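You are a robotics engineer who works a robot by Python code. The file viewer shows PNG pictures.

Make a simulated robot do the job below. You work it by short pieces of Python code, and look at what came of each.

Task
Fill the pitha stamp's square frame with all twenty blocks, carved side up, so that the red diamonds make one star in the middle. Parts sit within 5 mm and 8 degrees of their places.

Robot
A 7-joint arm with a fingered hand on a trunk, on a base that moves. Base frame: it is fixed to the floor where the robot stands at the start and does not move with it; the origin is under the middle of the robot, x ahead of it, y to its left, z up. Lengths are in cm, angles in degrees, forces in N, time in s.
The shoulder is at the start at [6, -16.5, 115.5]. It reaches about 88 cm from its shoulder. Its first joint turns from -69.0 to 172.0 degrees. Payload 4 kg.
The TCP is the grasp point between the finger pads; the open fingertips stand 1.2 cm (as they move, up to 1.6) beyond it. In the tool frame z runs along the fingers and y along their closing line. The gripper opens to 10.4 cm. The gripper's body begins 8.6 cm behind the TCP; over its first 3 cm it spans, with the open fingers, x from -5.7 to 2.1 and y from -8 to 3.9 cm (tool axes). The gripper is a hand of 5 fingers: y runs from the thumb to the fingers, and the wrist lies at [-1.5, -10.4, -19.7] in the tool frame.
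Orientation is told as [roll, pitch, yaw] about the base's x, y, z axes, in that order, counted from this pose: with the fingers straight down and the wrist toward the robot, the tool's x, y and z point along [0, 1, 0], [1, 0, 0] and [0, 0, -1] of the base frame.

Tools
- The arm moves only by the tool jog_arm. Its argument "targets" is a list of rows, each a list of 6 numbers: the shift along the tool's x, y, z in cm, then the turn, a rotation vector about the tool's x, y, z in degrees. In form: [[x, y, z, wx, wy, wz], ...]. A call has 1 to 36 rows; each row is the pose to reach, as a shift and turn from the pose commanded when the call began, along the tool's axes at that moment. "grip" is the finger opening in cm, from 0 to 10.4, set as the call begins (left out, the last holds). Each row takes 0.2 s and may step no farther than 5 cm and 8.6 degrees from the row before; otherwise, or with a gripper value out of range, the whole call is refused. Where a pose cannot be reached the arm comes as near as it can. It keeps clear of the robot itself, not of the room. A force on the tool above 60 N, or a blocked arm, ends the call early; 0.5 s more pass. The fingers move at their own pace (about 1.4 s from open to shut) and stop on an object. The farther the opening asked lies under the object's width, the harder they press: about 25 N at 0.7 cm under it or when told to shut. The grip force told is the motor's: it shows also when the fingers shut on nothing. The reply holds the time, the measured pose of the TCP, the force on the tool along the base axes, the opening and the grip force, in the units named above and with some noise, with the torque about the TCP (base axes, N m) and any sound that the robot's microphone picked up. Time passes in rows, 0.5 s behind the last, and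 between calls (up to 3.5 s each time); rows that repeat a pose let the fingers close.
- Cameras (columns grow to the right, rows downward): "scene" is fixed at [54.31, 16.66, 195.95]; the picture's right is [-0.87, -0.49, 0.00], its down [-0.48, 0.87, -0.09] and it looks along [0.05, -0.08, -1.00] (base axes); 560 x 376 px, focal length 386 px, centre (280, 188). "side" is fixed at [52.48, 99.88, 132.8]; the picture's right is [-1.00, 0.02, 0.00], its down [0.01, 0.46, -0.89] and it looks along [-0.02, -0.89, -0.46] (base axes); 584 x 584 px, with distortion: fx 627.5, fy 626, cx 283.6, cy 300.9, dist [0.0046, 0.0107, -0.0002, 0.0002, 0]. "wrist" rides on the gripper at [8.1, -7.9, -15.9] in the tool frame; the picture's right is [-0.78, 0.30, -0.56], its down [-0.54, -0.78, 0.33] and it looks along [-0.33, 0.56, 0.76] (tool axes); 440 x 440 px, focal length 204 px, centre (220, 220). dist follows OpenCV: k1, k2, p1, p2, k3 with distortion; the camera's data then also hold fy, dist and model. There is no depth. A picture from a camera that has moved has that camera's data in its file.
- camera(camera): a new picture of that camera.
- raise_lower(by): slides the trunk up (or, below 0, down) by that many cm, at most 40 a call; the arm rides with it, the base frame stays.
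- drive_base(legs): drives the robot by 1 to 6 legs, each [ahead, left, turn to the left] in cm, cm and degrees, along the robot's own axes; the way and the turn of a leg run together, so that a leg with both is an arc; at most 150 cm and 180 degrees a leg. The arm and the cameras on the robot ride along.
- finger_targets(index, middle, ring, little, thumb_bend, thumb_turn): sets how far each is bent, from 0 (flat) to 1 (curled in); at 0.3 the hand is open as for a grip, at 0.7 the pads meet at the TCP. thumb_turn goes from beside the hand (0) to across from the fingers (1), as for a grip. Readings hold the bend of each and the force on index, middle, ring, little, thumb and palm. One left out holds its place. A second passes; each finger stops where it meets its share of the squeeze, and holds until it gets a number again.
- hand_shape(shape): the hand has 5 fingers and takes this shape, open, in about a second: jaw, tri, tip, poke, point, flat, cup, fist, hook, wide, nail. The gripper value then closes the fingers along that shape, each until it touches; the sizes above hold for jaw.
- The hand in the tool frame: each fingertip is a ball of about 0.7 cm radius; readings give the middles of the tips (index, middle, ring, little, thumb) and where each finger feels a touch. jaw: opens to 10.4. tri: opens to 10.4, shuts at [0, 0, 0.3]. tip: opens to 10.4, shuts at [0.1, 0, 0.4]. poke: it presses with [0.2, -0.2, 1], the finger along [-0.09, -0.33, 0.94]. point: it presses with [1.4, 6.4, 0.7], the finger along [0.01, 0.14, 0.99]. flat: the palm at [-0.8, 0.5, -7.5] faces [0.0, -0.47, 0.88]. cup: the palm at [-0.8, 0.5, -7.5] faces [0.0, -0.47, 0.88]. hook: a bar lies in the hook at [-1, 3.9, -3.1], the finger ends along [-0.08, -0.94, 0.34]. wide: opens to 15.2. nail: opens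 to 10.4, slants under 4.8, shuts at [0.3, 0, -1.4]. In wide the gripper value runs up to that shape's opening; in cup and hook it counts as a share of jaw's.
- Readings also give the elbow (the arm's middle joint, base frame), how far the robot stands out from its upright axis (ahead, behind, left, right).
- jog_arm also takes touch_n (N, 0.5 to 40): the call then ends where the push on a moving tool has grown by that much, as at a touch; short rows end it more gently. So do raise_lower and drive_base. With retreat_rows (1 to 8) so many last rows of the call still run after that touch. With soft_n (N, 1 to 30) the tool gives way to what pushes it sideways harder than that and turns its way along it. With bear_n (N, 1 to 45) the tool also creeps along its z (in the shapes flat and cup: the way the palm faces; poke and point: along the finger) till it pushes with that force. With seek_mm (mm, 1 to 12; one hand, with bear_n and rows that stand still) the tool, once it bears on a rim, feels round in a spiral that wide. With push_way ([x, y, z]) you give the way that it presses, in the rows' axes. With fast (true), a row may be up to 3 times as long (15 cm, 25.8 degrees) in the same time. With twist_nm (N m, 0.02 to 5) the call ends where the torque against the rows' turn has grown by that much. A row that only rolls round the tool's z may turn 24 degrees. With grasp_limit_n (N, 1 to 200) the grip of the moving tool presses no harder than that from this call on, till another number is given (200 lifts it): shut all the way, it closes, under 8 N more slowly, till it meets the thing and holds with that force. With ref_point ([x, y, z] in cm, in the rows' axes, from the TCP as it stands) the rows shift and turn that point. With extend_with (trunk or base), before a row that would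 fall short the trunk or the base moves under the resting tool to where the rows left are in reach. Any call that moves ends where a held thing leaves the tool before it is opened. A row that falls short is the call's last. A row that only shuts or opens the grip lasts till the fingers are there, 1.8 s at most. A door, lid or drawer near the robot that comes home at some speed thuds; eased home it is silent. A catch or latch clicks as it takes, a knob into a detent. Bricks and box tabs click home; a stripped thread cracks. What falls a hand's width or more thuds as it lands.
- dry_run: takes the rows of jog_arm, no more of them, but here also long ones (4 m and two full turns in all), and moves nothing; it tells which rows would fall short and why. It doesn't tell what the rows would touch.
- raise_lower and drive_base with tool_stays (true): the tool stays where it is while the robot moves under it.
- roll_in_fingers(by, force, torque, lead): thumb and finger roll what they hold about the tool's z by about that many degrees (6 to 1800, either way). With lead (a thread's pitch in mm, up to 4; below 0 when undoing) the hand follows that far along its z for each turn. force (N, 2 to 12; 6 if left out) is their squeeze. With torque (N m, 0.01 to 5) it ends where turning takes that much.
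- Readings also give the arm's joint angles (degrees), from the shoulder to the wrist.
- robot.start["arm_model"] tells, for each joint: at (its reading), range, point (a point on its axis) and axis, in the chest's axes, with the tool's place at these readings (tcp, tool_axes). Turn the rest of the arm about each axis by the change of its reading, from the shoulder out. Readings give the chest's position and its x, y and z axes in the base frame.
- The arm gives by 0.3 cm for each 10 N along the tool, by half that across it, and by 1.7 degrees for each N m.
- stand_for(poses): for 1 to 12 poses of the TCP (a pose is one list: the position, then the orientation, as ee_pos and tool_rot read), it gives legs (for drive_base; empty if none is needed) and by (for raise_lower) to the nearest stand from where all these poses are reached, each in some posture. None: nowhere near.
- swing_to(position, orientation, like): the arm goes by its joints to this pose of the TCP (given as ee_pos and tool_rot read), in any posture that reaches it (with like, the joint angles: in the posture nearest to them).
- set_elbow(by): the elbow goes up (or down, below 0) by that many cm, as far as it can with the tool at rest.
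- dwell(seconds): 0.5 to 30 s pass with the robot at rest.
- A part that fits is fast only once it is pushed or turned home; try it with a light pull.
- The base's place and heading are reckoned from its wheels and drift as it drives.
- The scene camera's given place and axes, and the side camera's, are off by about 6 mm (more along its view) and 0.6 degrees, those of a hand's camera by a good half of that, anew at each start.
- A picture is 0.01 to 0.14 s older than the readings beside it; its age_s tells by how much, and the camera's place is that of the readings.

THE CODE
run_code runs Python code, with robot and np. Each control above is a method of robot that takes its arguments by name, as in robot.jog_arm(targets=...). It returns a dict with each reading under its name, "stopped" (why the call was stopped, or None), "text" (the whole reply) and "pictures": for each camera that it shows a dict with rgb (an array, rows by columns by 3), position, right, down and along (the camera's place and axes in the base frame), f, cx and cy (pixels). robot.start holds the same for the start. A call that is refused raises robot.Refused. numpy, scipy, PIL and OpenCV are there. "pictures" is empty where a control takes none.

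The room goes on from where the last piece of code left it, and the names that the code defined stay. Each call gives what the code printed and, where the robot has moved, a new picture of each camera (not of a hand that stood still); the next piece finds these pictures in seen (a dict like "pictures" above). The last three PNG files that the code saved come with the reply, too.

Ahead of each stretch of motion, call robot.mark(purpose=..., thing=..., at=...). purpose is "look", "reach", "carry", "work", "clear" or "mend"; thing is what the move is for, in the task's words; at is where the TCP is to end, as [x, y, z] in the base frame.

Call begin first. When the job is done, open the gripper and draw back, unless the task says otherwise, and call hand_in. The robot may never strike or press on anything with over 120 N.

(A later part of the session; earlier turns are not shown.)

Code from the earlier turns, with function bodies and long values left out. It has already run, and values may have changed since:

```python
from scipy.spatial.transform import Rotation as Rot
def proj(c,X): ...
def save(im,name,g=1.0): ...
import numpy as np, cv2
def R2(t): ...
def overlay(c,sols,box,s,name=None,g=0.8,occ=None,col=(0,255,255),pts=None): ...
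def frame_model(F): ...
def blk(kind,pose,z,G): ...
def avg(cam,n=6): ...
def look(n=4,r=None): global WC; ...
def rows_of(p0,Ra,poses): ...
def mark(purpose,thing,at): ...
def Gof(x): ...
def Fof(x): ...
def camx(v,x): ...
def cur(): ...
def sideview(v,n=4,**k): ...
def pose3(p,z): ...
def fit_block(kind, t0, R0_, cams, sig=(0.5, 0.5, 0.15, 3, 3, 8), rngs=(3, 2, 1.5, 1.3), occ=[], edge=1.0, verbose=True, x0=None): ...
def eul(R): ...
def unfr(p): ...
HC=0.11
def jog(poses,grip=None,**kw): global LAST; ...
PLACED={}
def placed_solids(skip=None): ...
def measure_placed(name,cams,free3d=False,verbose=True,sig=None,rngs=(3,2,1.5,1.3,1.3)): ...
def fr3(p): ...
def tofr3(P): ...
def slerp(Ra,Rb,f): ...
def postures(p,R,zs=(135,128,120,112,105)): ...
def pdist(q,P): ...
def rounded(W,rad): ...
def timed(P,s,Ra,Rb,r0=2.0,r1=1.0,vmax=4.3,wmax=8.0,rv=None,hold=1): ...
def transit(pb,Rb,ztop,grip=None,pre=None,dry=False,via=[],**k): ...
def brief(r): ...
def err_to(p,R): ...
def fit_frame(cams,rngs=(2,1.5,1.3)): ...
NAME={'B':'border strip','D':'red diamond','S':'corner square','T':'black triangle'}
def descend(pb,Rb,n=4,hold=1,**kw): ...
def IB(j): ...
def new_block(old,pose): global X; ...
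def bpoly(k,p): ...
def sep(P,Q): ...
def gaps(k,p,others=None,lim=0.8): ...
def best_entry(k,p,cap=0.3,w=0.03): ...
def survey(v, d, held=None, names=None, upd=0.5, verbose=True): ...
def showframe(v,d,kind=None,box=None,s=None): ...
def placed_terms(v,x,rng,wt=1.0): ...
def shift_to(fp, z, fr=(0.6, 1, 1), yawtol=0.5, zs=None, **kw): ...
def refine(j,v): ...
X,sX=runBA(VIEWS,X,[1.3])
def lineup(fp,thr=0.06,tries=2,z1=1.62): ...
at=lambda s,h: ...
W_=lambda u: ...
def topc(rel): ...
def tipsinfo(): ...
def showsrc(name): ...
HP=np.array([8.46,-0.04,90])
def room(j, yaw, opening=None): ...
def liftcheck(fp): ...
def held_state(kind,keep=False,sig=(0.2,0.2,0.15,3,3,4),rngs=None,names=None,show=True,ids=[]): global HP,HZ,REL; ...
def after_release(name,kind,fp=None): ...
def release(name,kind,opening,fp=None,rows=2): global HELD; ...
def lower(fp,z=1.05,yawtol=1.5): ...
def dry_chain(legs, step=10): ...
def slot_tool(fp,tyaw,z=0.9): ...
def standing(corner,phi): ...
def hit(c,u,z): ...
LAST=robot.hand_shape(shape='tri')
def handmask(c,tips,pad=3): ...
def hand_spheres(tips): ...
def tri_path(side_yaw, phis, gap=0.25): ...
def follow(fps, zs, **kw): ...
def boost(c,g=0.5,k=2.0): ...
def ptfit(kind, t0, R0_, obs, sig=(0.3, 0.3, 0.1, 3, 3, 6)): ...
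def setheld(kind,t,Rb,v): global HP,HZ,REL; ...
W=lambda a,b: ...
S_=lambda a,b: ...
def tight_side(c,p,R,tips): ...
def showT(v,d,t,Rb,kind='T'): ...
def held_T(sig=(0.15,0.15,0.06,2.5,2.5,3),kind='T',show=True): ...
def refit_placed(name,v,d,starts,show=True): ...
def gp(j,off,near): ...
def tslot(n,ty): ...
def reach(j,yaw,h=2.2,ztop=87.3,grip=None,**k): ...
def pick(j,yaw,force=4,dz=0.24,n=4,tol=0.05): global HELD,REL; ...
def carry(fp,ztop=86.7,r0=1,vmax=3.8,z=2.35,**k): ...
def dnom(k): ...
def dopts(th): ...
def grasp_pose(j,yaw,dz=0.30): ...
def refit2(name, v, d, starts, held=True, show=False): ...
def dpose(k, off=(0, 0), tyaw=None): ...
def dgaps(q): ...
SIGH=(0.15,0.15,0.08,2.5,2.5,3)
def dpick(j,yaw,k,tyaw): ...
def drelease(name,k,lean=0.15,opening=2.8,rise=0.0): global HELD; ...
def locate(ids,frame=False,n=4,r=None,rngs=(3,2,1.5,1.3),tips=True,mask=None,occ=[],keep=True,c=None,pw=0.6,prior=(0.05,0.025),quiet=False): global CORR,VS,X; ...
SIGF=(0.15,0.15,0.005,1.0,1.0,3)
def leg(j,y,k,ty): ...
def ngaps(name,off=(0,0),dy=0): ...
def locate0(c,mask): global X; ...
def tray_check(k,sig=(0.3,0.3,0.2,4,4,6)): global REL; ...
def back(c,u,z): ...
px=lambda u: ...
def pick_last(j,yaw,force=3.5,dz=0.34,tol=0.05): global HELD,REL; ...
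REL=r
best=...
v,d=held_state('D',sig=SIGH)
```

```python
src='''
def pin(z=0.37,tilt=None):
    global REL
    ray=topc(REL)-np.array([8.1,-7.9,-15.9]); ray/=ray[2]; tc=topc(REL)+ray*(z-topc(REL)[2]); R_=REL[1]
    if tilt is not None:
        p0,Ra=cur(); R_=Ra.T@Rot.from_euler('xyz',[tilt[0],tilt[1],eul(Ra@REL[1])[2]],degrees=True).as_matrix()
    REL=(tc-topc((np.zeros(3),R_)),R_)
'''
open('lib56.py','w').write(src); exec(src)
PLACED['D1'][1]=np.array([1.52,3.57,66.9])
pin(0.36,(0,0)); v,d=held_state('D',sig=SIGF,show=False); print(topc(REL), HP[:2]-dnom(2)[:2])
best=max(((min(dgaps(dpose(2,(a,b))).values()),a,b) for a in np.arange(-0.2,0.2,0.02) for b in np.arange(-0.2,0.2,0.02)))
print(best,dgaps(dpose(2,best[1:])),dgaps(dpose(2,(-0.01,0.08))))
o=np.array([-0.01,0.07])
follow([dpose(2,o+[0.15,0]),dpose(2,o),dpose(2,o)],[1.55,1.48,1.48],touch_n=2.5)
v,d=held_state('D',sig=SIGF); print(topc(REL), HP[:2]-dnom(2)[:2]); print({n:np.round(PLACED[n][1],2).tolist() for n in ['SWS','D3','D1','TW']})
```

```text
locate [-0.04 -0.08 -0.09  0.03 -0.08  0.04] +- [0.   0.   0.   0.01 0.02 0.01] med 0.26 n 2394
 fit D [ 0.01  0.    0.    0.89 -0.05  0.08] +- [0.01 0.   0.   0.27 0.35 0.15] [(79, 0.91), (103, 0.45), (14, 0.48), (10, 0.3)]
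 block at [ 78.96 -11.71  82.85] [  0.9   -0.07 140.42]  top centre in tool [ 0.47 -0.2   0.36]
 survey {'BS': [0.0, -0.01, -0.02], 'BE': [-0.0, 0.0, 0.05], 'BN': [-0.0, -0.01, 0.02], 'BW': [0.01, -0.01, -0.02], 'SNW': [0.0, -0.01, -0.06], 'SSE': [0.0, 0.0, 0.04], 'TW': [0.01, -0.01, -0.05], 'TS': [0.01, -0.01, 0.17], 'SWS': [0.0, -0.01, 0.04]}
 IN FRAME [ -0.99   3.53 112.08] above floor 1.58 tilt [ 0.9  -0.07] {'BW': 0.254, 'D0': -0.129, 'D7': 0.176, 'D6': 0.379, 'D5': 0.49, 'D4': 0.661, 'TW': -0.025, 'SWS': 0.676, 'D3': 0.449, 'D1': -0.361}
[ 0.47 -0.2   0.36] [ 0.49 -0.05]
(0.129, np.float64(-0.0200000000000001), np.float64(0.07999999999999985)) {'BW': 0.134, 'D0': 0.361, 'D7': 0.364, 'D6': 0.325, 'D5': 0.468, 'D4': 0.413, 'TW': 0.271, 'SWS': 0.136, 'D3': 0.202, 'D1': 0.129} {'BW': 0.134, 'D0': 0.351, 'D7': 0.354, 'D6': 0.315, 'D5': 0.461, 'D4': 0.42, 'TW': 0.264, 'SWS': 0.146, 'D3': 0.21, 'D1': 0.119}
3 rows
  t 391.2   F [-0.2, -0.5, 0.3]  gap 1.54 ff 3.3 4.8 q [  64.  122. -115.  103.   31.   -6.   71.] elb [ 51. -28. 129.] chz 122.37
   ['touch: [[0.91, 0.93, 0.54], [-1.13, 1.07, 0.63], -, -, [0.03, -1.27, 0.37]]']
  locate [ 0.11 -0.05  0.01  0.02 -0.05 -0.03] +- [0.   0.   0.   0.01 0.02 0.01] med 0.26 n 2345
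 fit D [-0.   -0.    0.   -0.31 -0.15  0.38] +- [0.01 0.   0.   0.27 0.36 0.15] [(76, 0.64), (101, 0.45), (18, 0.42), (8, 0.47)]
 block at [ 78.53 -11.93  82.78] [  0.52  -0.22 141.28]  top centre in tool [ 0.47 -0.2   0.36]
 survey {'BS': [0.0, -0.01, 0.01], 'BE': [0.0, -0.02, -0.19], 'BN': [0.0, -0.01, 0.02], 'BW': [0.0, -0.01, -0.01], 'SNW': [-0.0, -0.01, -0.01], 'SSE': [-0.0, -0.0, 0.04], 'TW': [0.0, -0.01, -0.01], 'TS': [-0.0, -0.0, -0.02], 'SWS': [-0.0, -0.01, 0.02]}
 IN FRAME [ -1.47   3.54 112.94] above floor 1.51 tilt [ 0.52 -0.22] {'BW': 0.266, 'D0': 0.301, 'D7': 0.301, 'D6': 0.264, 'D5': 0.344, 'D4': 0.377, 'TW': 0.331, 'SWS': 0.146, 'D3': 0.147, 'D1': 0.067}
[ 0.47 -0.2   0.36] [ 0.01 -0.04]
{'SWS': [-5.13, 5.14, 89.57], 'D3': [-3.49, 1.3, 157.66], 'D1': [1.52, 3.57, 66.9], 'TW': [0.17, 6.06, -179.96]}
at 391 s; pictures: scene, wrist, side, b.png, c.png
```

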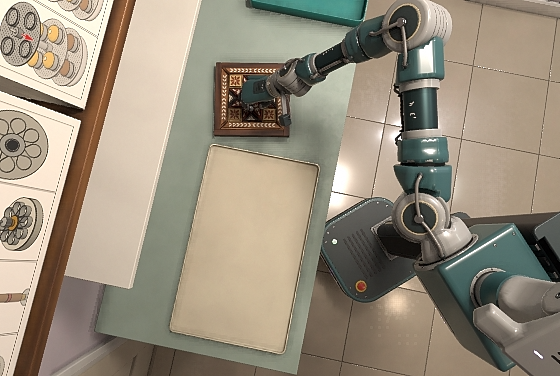

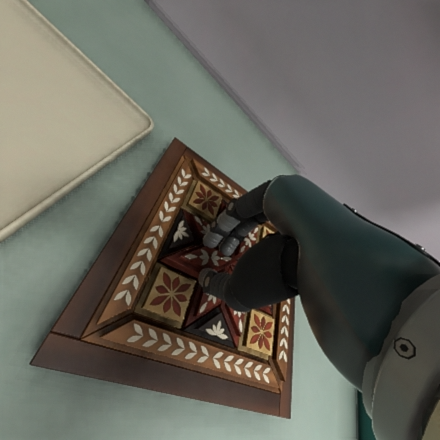

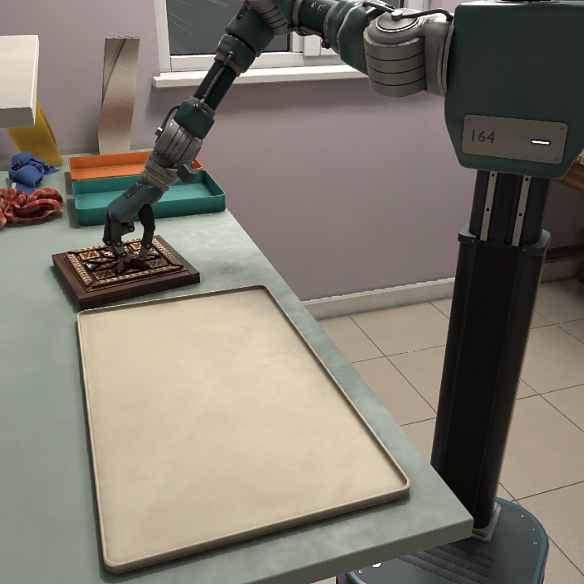

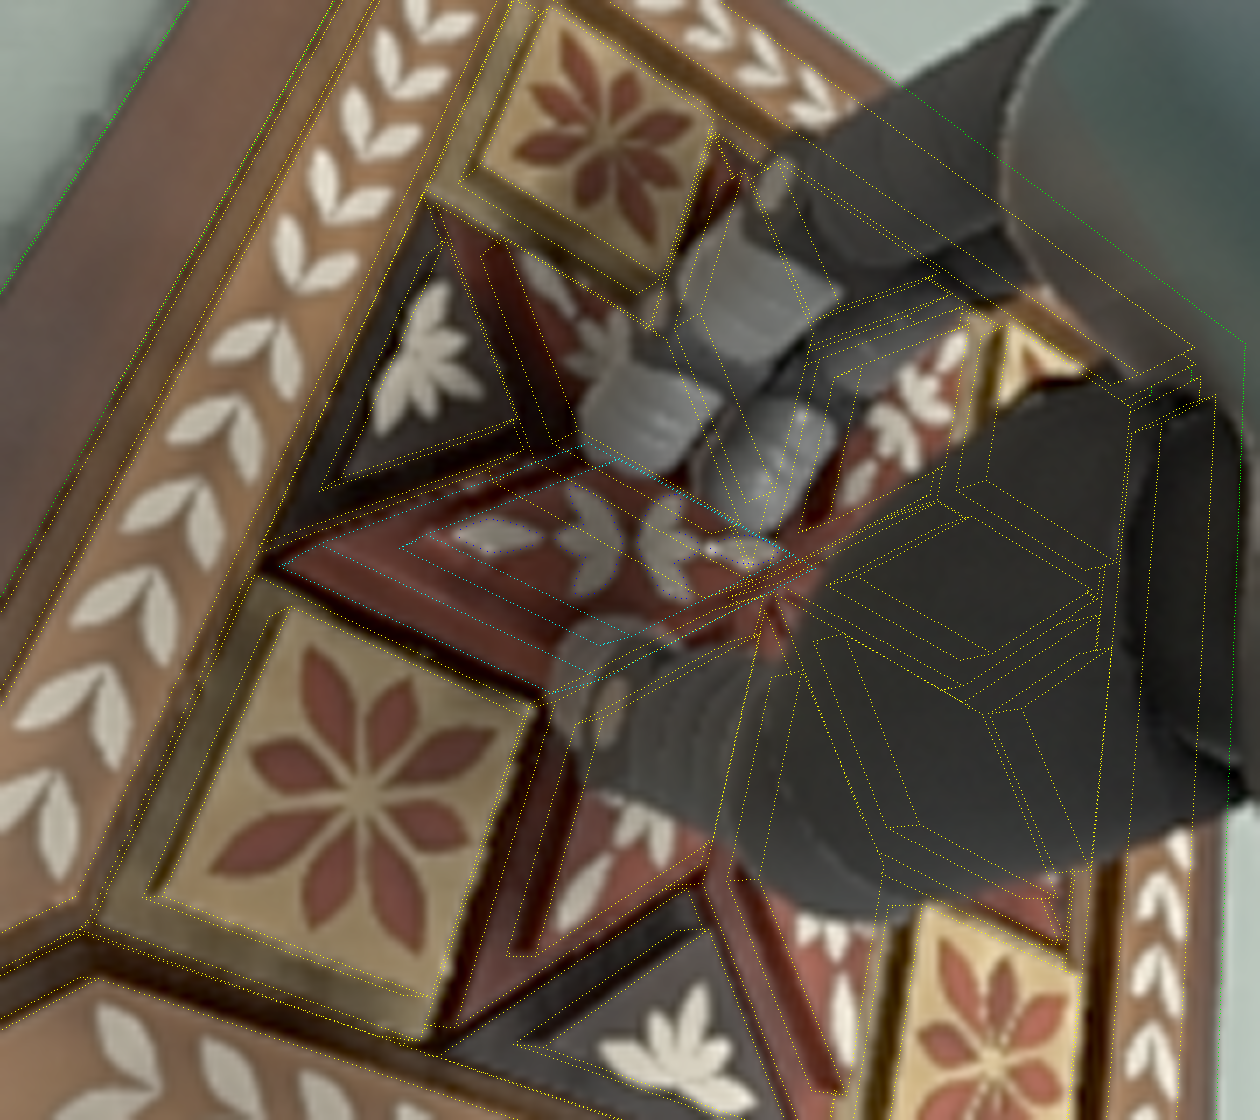

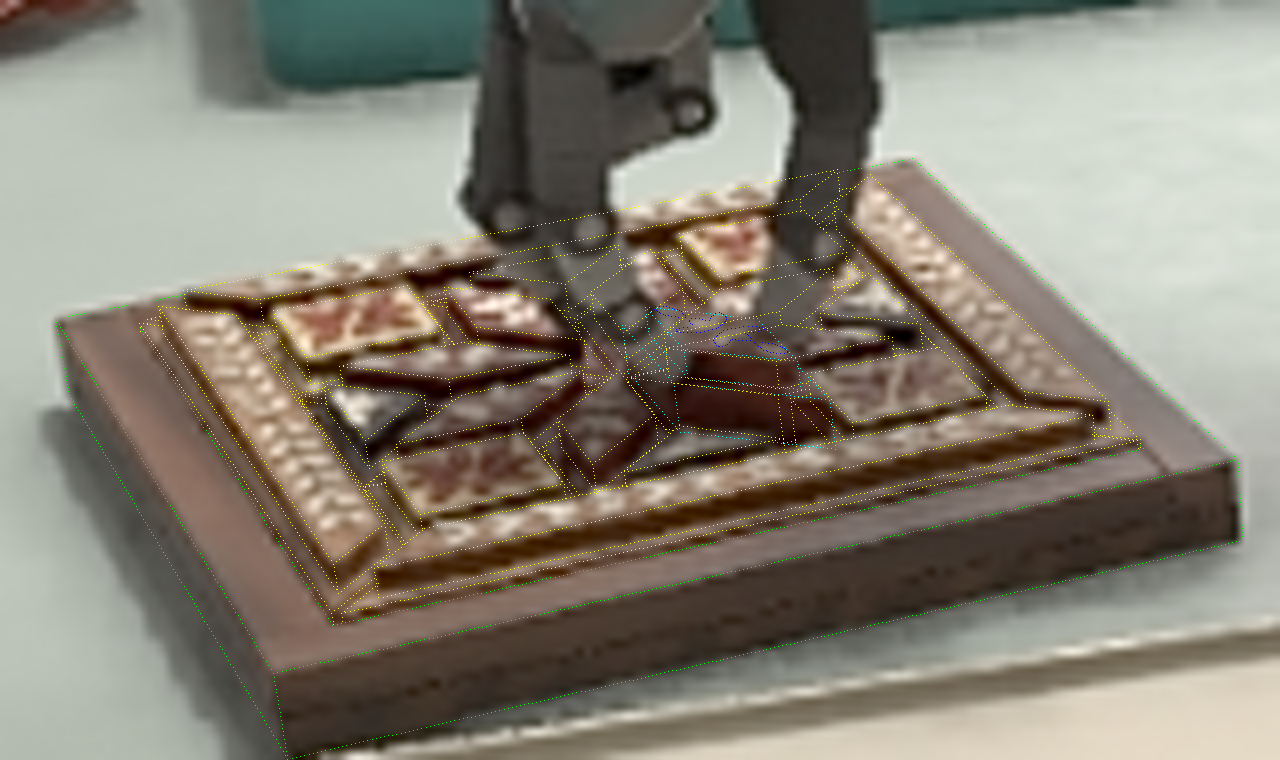

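```python
o=np.array([-0.025,0.0])
follow([dpose(2,o)]*3,[1.34,1.18,1.03],touch_n=2)
v,d=held_state('D',sig=SIGF); print(topc(REL), HP[:2]-dnom(2)[:2], 'tcp above floor',cur()[0][2]-X[31]); print({n:np.round(PLACED[n][1],2).tolist() for n in ['SWS','D3','D1','TW']})
```

```text
3 rows
  t 392.1   F [0.8, -0.6, -0.2]  gap 1.54 ff 3.4 4.9 q [  65.  122. -117.  102.   31.   -6.   71.] elb [ 50. -28. 128.] chz 122.37
   ['touch: [[0.97, 0.88, 0.55], [-1.13, 1.18, 0.68], -, -, [-0.08, -1.33, 0.41]]']
  locate [ 0.07 -0.03 -0.03  0.02 -0.03  0.03] +- [0.   0.   0.   0.01 0.02 0.01] med 0.25 n 2325
 fit D [-0.    0.    0.   -0.16  0.29 -0.05] +- [0.01 0.   0.   0.34 0.38 0.16] [(75, 0.68), (101, 0.44), (13, 0.47), (6, 0.24)]
 block at [ 78.44 -11.91  82.37] [  0.37   0.   141.25]  top centre in tool [ 0.47 -0.2   0.36]
 survey {'BS': [0.0, -0.0, -0.02], 'BE': [-0.01, -0.01, -0.12], 'BN': [-0.01, -0.01, -0.12], 'BW': [0.0, -0.01, -0.01], 'SNW': [0.01, -0.0, 0.1], 'SSE': [0.0, -0.0, 0.05], 'TW': [-0.0, -0.0, 0.09], 'TS': [0.0, 0.0, 0.16], 'SWS': [0.0, -0.0, -0.11]}
 IN FRAME [ -1.54   3.6  112.91] above floor 1.10 tilt [0.37 0.  ] {'BW': 0.202, 'D0': 0.375, 'D7': 0.375, 'D6': 0.339, 'D5': 0.439, 'D4': 0.368, 'TW': 0.338, 'SWS': 0.073, 'D3': 0.139, 'D1': 0.142}
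[ 0.47 -0.2   0.36] [-0.06  0.02] tcp above floor 3.4800977263230237
{'SWS': [-5.13, 5.14, 89.52], 'D3': [-3.49, 1.3, 157.66], 'D1': [1.52, 3.57, 66.9], 'TW': [0.16, 6.06, -179.91]}
at 392 s; pictures: scene, wrist, side, b.png, c.png
```

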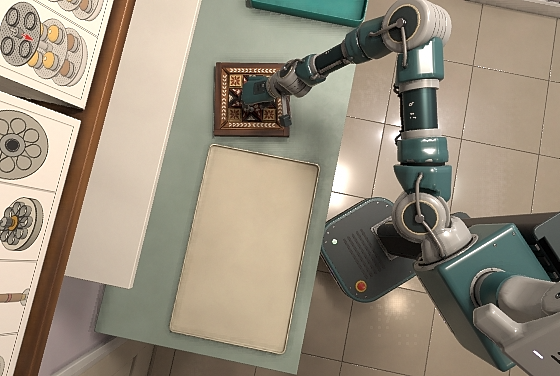

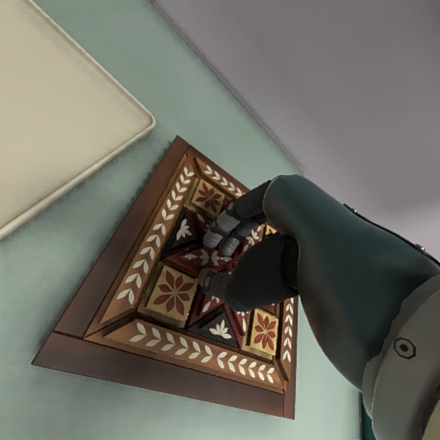

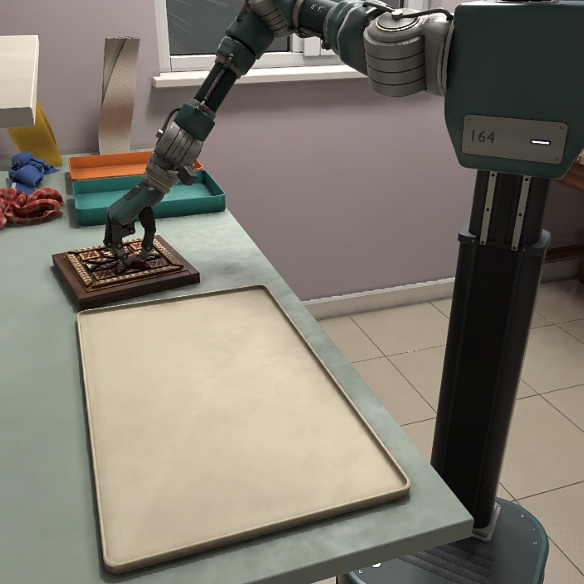

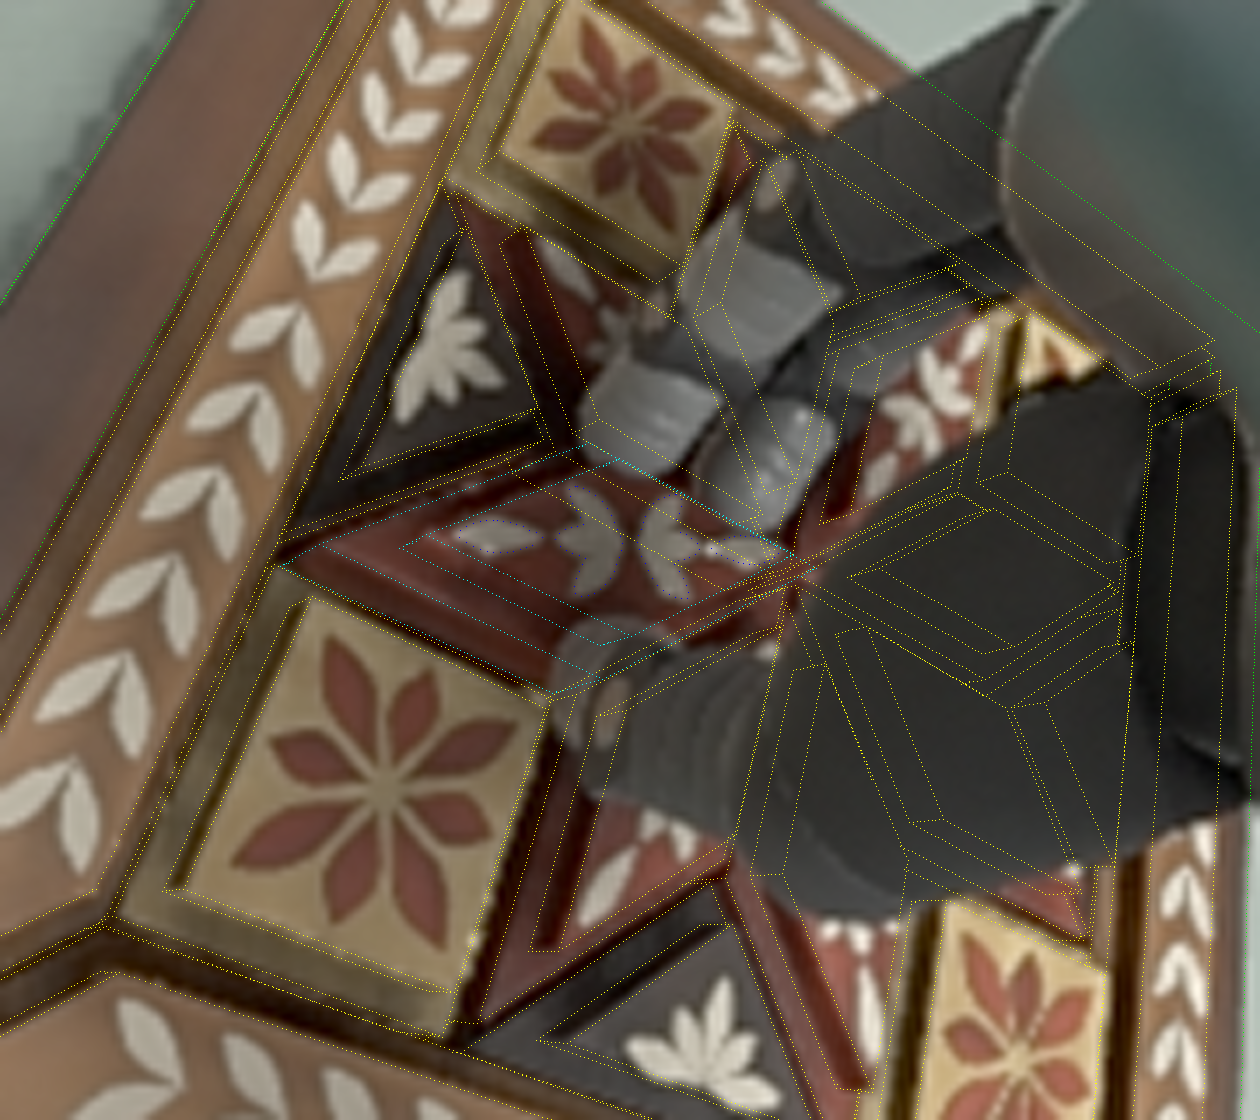

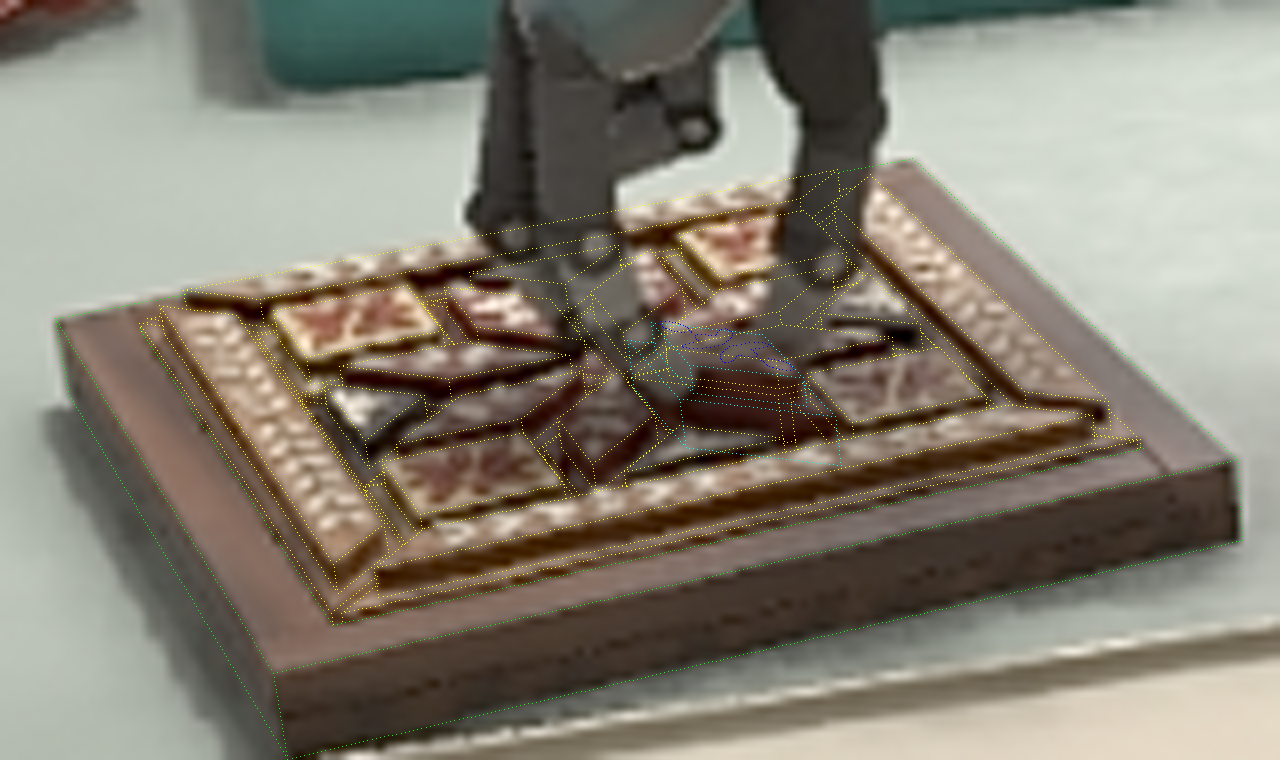

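```python
v,d=drelease('D2',2,lean=0.1,rise=-0.05); showframe(v,d,None,(120,180,300,340),7); print(ngaps('D2'), LAST['finger forces'])
```

```text
2 rows
  t 393.0   F [0.4, -0.2, 0.7]  gap 2.16 ff 0.0 1.1 q [  65.  122. -117.  102.   31.   -6.   71.] elb [ 51. -28. 129.] chz 122.37
   ['touch: [-, -, -, -, [0.27, -2.38, 1.26]]']
  locate [ 0.02 -0.02  0.03  0.06 -0.04 -0.05] +- [0.   0.   0.   0.01 0.02 0.01] med 0.26 n 2281
 fit D [ 0.02  0.01  0.03 -1.14 -0.5   0.12] +- [0.01 0.01 0.02 0.58 0.39 0.14] [(85, 0.3), (121, 0.3), (15, 0.71), (11, 0.27)]
 PLACED D2 [ -1.52   3.44 112.57] free fit: z 0.03 tilt [-1.14 -0.5 ] {'BW': 0.358, 'D0': 0.368, 'D7': 0.37, 'D6': 0.332, 'D5': 0.308, 'D4': 0.249, 'TW': 0.437, 'SWS': 0.122, 'D3': 0.038, 'D1': 0.135}
 survey {'BS': [0.0, -0.01, -0.0], 'BE': [0.0, -0.01, -0.01], 'BN': [0.0, -0.0, 0.01], 'BW': [0.0, -0.0, 0.01], 'SNW': [0.01, 0.0, 0.05], 'SSE': [0.0, -0.0, 0.09], 'TW': [-0.0, -0.0, -0.03], 'TS': [-0.0, 0.0, 0.09], 'SWS': [-0.01, -0.0, 0.01]}
  D2 [ -1.52   3.44 112.55] score 46 n 131 moved [ 0.    0.   -0.02]
 off nominal [-0.03 -0.15  0.05] release shift [ 0.03 -0.16 -0.36] along tool y 0.04
{'BW': 0.356, 'D0': 0.369, 'D7': 0.371, 'D6': 0.332, 'D5': 0.309, 'D4': 0.248, 'TW': 0.435, 'SWS': 0.127, 'D3': 0.037, 'D1': 0.136} [0.0, 0.0, 0.0, 0.1, 1.1, 0.0]
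at 393 s; pictures: scene, wrist, side, b.png, c.png
```

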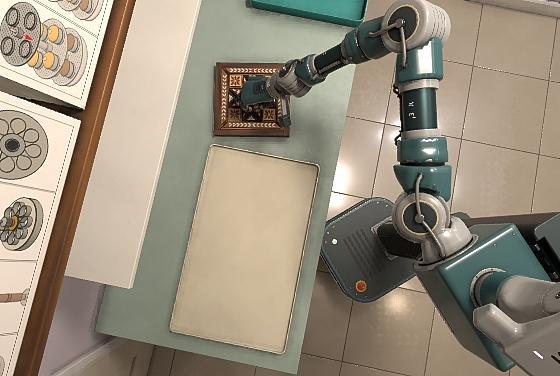

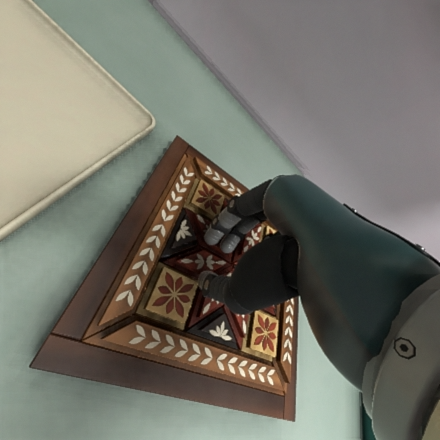

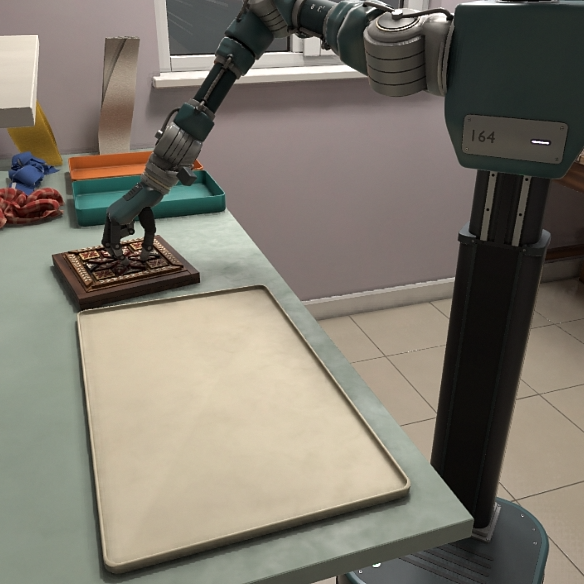

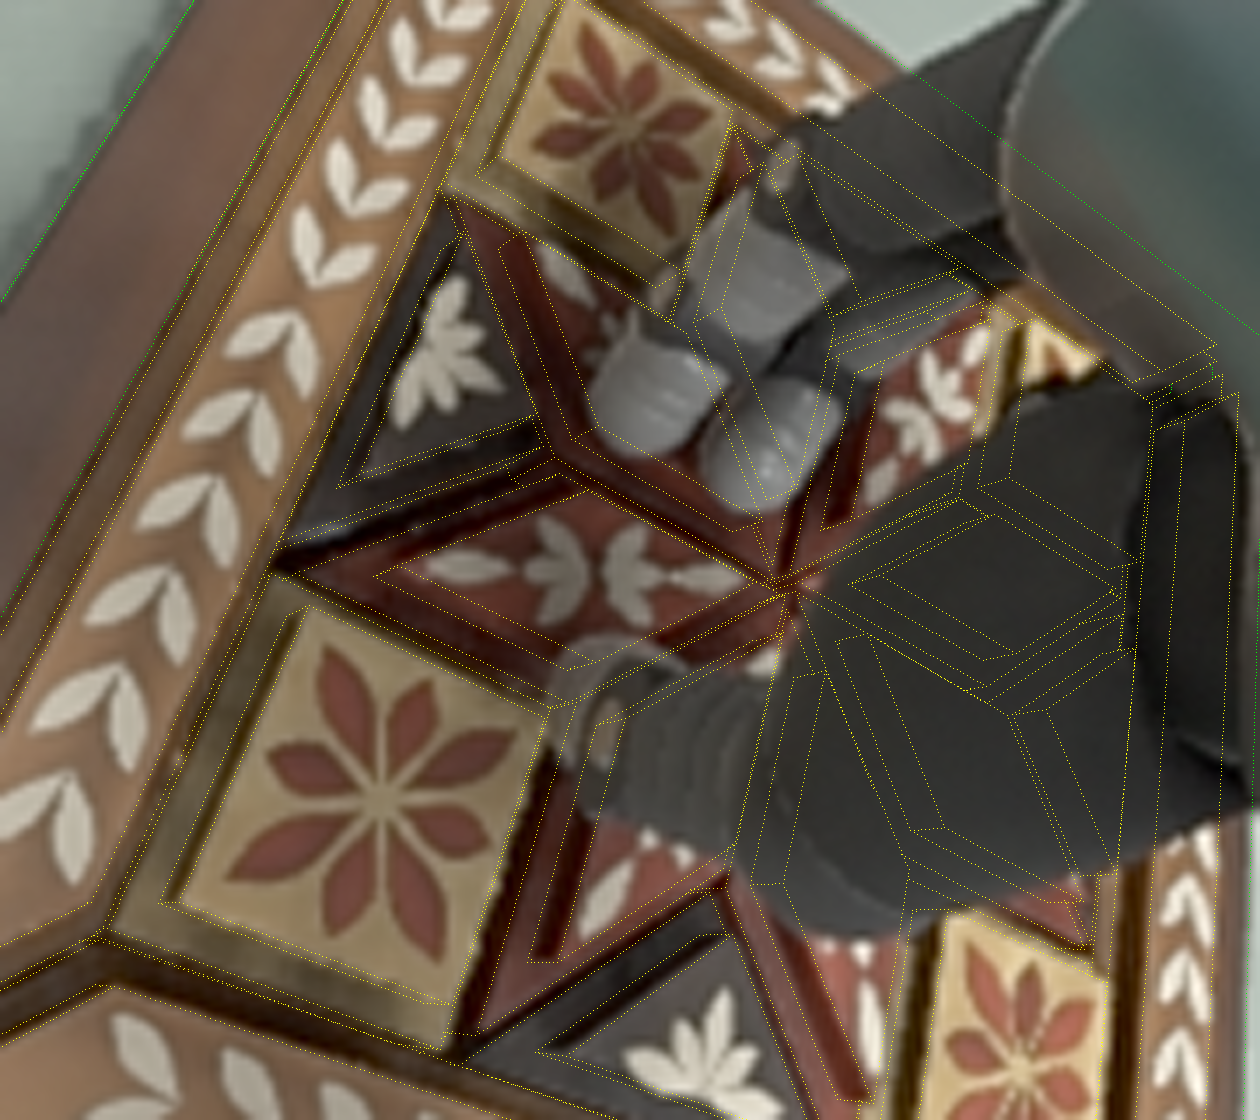

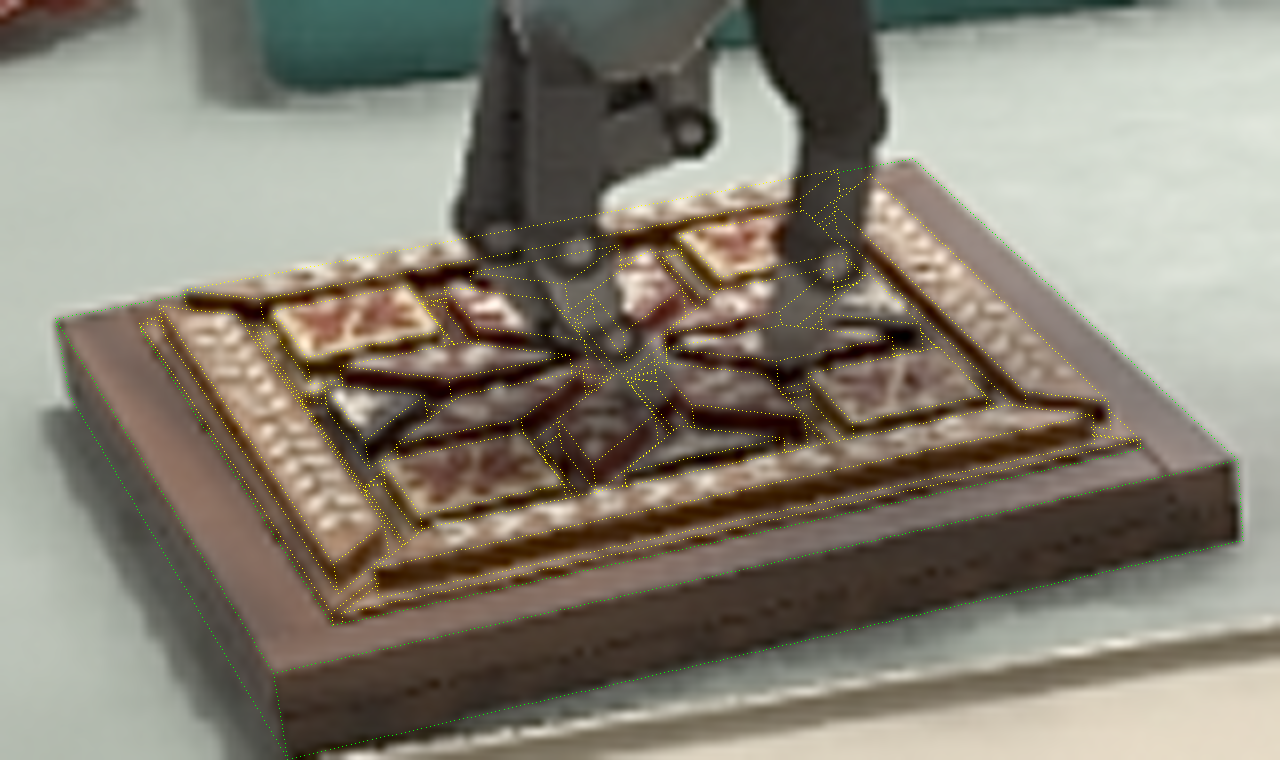

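```python
p0,Ra=cur(); cw=camx(v,X)
cor=np.array([np.r_[unfr(np.array([a,b,0.]))[:2],X[31]+2] for a,b in [(9.6,9.6),(9.6,-9.6),(-9.6,-9.6),(-9.6,9.6),(0,0)]])
for s in [(-6,-8,12),(-4,-12,10),(-6,-14,10),(0,-14,10),(-8,-12,12),(-10,-14,12)]:
    w=np.r_[R2(X[27])@s[:2],s[2]]; c2=dict(cw,position=cw['position']+w); print(s,np.round(w,1),np.round(proj(c2,cor)).tolist(), robot.dry_run(targets=rows_of(p0,Ra,[(p0+w,Ra)]))['text'][:120])
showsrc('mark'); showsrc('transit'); print(NAME)
```

```text
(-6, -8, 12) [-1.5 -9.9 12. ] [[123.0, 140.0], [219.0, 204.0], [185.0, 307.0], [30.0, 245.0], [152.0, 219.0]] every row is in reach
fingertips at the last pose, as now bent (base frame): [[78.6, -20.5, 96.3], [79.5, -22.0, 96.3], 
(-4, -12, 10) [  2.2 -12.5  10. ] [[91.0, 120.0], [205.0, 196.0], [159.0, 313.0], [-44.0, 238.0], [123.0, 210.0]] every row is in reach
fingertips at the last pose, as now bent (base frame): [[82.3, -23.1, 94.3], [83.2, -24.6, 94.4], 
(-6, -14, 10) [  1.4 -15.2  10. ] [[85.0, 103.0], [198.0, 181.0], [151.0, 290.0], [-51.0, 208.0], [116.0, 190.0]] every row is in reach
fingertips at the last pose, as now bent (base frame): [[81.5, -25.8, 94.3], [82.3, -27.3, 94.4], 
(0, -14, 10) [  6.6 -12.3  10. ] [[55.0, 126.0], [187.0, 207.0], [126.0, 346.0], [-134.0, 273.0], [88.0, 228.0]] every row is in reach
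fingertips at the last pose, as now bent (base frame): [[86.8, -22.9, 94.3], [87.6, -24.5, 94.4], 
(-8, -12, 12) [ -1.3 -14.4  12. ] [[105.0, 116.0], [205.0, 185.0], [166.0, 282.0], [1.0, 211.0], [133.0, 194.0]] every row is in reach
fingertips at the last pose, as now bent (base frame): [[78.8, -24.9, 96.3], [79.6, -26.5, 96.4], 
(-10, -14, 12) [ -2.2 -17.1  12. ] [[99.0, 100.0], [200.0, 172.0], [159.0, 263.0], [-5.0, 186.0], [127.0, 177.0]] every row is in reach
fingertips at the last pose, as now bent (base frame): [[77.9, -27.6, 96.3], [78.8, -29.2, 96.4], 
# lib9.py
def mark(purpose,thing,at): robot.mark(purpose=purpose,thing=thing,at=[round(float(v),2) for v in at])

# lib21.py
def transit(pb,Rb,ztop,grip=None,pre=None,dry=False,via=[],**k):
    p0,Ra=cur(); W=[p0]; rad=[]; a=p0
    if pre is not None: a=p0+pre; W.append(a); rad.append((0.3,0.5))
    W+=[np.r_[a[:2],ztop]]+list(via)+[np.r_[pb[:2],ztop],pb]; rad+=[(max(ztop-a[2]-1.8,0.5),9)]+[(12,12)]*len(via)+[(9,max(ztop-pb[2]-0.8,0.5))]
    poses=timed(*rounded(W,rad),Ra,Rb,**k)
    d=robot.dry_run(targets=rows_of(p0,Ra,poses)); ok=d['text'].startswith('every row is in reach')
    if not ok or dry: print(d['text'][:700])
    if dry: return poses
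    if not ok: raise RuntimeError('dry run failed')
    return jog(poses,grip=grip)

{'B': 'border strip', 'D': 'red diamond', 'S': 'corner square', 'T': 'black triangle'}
at 393 s; pictures: scene, wrist, side
```

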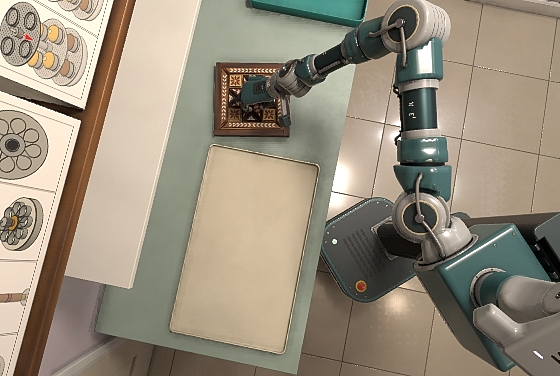

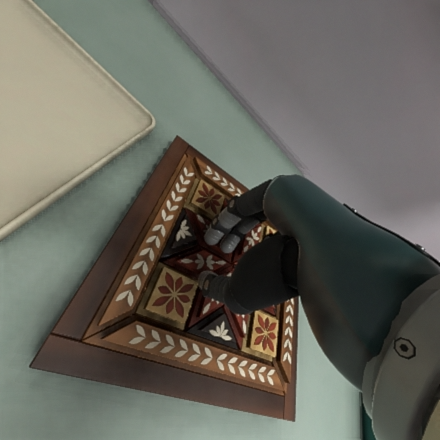

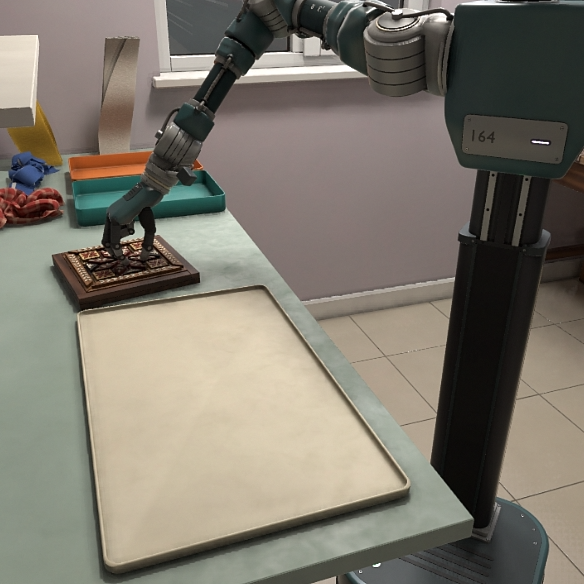

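```python
p0,Ra=cur(); w=np.r_[R2(X[27])@[-8,-12],12]; pe=p0+w; mark('clear','pitha stamp',pe)
jog([(p0+[0,0,z],Ra) for z in (0.7,2.2)])
p1,Rb=cur(); dlt=pe-p1
poses=[(p1+np.r_[dlt[:2]*l,dlt[2]*z],Ra) for l,z in [(0.02,0.14),(0.12,0.36),(0.32,0.58),(0.56,0.76),(0.79,0.9),(0.94,0.98),(1,1)]]
r=jog(poses,grip=10.4,grasp_limit_n=200); print(r['text'][:600])
```

```text
2 rows
  t 393.9   F [0.6, 0.0, 0.4]  gap 2.72 ff 0.0 0.1 q [  58.  124. -111.  104.   33.   -5.   71.] elb [ 51. -27. 131.] chz 122.37
7 rows
  t 396.2   F [0.5, -0.3, -0.1]  gap 9.84 ff 0.0 0.1 q [  38.  135. -110.   93.   35.   26.   75.] elb [ 47. -25. 140.] chz 122.37
time: 396.2
ee_pos: [77.42, -26.58, 96.57]
tool_rot: [-0.8, -1.4, 25.6]
contact_force: [0.5, -0.3, -0.1]
ft_torque: [0.0, -0.01, -0.03]
finger_gap: 9.84
grip_force: 0.1
shape: tri
bend: [0.32, 0.3, 0.95, 0.96, 0.33, 0.97]
finger forces: [0.0, 0.0, 0.0, 0.1, 0.1, 0.0]
fingertips: [[0.97, 5.44, 0.33], [-0.93, 5.91, 0.47], [-2.5, -0.63, -5.55], [-3.72, -0.82, -6.21], [0.0, -5.98, 0.22]]
joint angles: [37.5, 135.1, -110.5, 93.4, 35.3, 25.6, 74.7]
elbow: [47.17, -24.61, 140.12]
joints allow a turn about the tool's z of: [210.0, -360.0]
trunk travel left (down, up): [-71.8, 19.2]
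robot x, y, heading
at 396 s; pictures: scene, wrist, side
```

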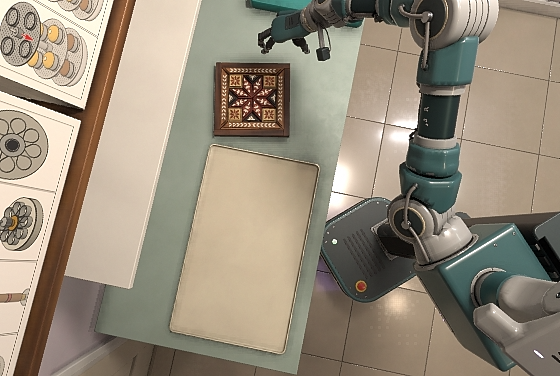

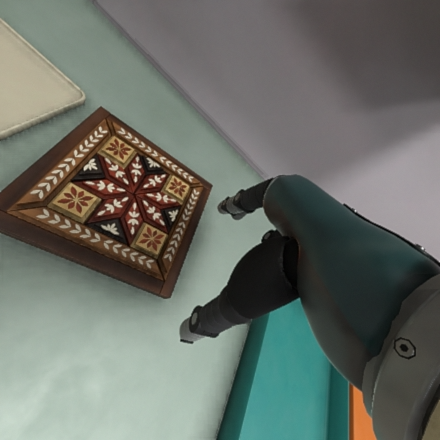

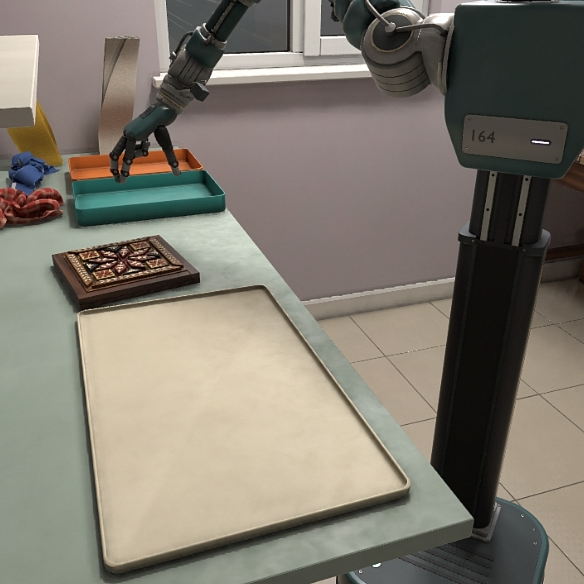

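```python
import cv2
from PIL import Image
occ=placed_solids(); c=look(10,LAST); v=locate([],frame=True,c=c,mask=np.zeros((440,440),bool),tips=False,rngs=(5,4,3,2,1.5,1.3,1.3),occ=occ,keep=False)
d=sideview(v,8); cw,cs=camx(v,X),camx(d,X)
NOM={'BS':(-8.44,0,90),'BN':(8.44,0,90),'BW':(0,8.44,0),'BE':(0,-8.44,0),'SNW':(5.07,5.07,0),'SEN':(5.07,-5.07,0),'SSE':(-5.07,-5.07,0),'SWS':(-5.07,5.07,0),
     'TN':(5.94,0,90),'TS':(-5.94,0,-90),'TE':(0,-5.94,0),'TW':(0,5.94,180)}
for k in range(8): NOM['D%d'%k]=tuple(dnom(k))
old={n:q.copy() for n,(k,q) in PLACED.items()}; mz=np.zeros((440,440),bool); ms=np.zeros((584,584),bool)
for n in sorted(NOM):
    k=PLACED[n][0]
    q=measure_placed(n,[(cw,mz,1)],verbose=False,rngs=(1.5,1.3,1.3))[0]
    e=q-np.array(NOM[n]); per={'B':180,'S':90,'T':360,'D':180}[k]; e[2]=(e[2]+per/2)%per-per/2
    others=[s for nn,(kk,qq) in PLACED.items() if nn!=n for s in blk(kk,unfr(qq),X[31],Gof(X))[0]]+frame_model(Fof(X))[0][1:]
    try:
        t,Rb=fit_block(k,*pose3(unfr(q),X[31]),[(cw,mz,1),(cs,ms,1.3)],sig=(0.2,0.2,0.2,4,4,3),rngs=(1.5,1.3,1.3),occ=others,verbose=False); fr='z %.2f tilt %s'%(t[2]-X[31],np.round(eul(Rb)[:2],1))
    except Exception as ex: fr=str(ex)
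    print(n,'off %.1f mm %.1f deg'%(10*np.hypot(*e[:2]),e[2]),np.round(e[:2],2),'since placing',np.round(q[:2]-old[n][:2],2),fr)
g=np.linspace(12,-12,960); A,B=np.meshgrid(g,g,indexing='ij'); P=np.c_[np.c_[A.ravel(),B.ravel()]@R2(X[27]).T+unfr(np.zeros(3))[:2],np.full(A.size,X[31]+X[23]+HC)]
u=proj(cw,P).reshape(960,960,2).astype(np.float32)
im=cv2.remap(np.asarray(cw['rgb'],np.float32),u[...,0]-0.5,u[...,1]-0.5,cv2.INTER_CUBIC); Image.fromarray((255*np.clip(im/255,0,1)**0.7).astype(np.uint8)).save('a.png')
save(overlay(cs,None,(45,215,205,315),8,g=0.7),'c.png')
sc=avg('scene',8); save(overlay(sc,None,(205,52,301,146),10,g=0.7),'b.png')
```

```text
locate [ 0.07 -0.07  0.15  0.02 -0.02  0.05] +- [0.01 0.01 0.01 0.02 0.02 0.01] med 0.21 n 4038
BE off 0.5 mm -0.1 deg [-0.04 -0.02] since placing [-0.    0.02] z 0.01 tilt [1.6 0.1]
BN off 0.3 mm 0.1 deg [ 0.01 -0.03] since placing [0.   0.02] z -0.01 tilt [-0.6 -0.1]
BS off 0.9 mm -0.0 deg [-0.01  0.09] since placing [-0.01  0.01] z -0.07 tilt [-1.7  0.2]
BW off 0.7 mm 0.0 deg [-0.06 -0.02] since placing [0.   0.02] z 0.02 tilt [ 1.5 -0. ]
D0 off 2.3 mm 0.0 deg [0.17 0.15] since placing [ 0.02 -0.01] z 0.01 tilt [-0.3 -0.2]
D1 off 0.9 mm 0.1 deg [ 0.09 -0.  ] since placing [0.06 0.01] z -0.04 tilt [0.2 0.7]
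D2 off 1.5 mm -0.1 deg [-0.03 -0.15] since placing [-0.  0.] z 0.02 tilt [ 0.1 -0. ]
D3 off 2.2 mm 0.1 deg [ 0.1 -0.2] since placing [ 0.01 -0.02] z -0.00 tilt [ 1.5 -2.1]
D4 off 2.4 mm 0.4 deg [-0.13 -0.21] since placing [-0.02 -0.04] z 0.00 tilt [ 1.1 -0.9]
D5 off 1.8 mm -0.5 deg [ 0.07 -0.17] since placing [ 0.03 -0.05] z -0.00 tilt [-1.4 -1.8]
D6 off 2.5 mm -0.2 deg [ 0.18 -0.17] since placing [-0.01 -0.  ] z -0.02 tilt [ 1.7 -0.3]
D7 off 1.9 mm -0.2 deg [ 0.18 -0.05] since placing [ 0.02 -0.  ] z 0.02 tilt [-0.1  0.1]
SEN off 1.7 mm -0.1 deg [ 0.1  -0.14] since placing [-0.01 -0.03] z -0.00 tilt [-2.3  1. ]
SNW off 1.3 mm -0.0 deg [0.09 0.1 ] since placing [ 0. -0.] z 0.00 tilt [-1.7  1.3]
SSE off 1.9 mm -0.1 deg [-0.12 -0.15] since placing [-0.01 -0.04] z 0.01 tilt [-1.3  1.7]
SWS off 1.0 mm -0.5 deg [-0.08  0.06] since placing [-0.01  0.  ] z -0.04 tilt [-0.9 -0.7]
TE off 1.8 mm -0.8 deg [-0.03 -0.17] since placing [-0.04 -0.01] z -0.01 tilt [-1.9 -0.4]
TN off 2.7 mm 0.6 deg [0.16 0.22] since placing [0.02 0.01] z -0.04 tilt [-3.9 -1.9]
TS off 1.7 mm 0.5 deg [-0.17 -0.01] since placing [-0.02 -0.01] z 0.02 tilt [-4.1 -2.2]
TW off 1.8 mm -0.0 deg [0.12 0.13] since placing [-0.04  0.01] z 0.02 tilt [-1.9  0.5]
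at 396 s; pictures: a.png, c.png, b.png
```

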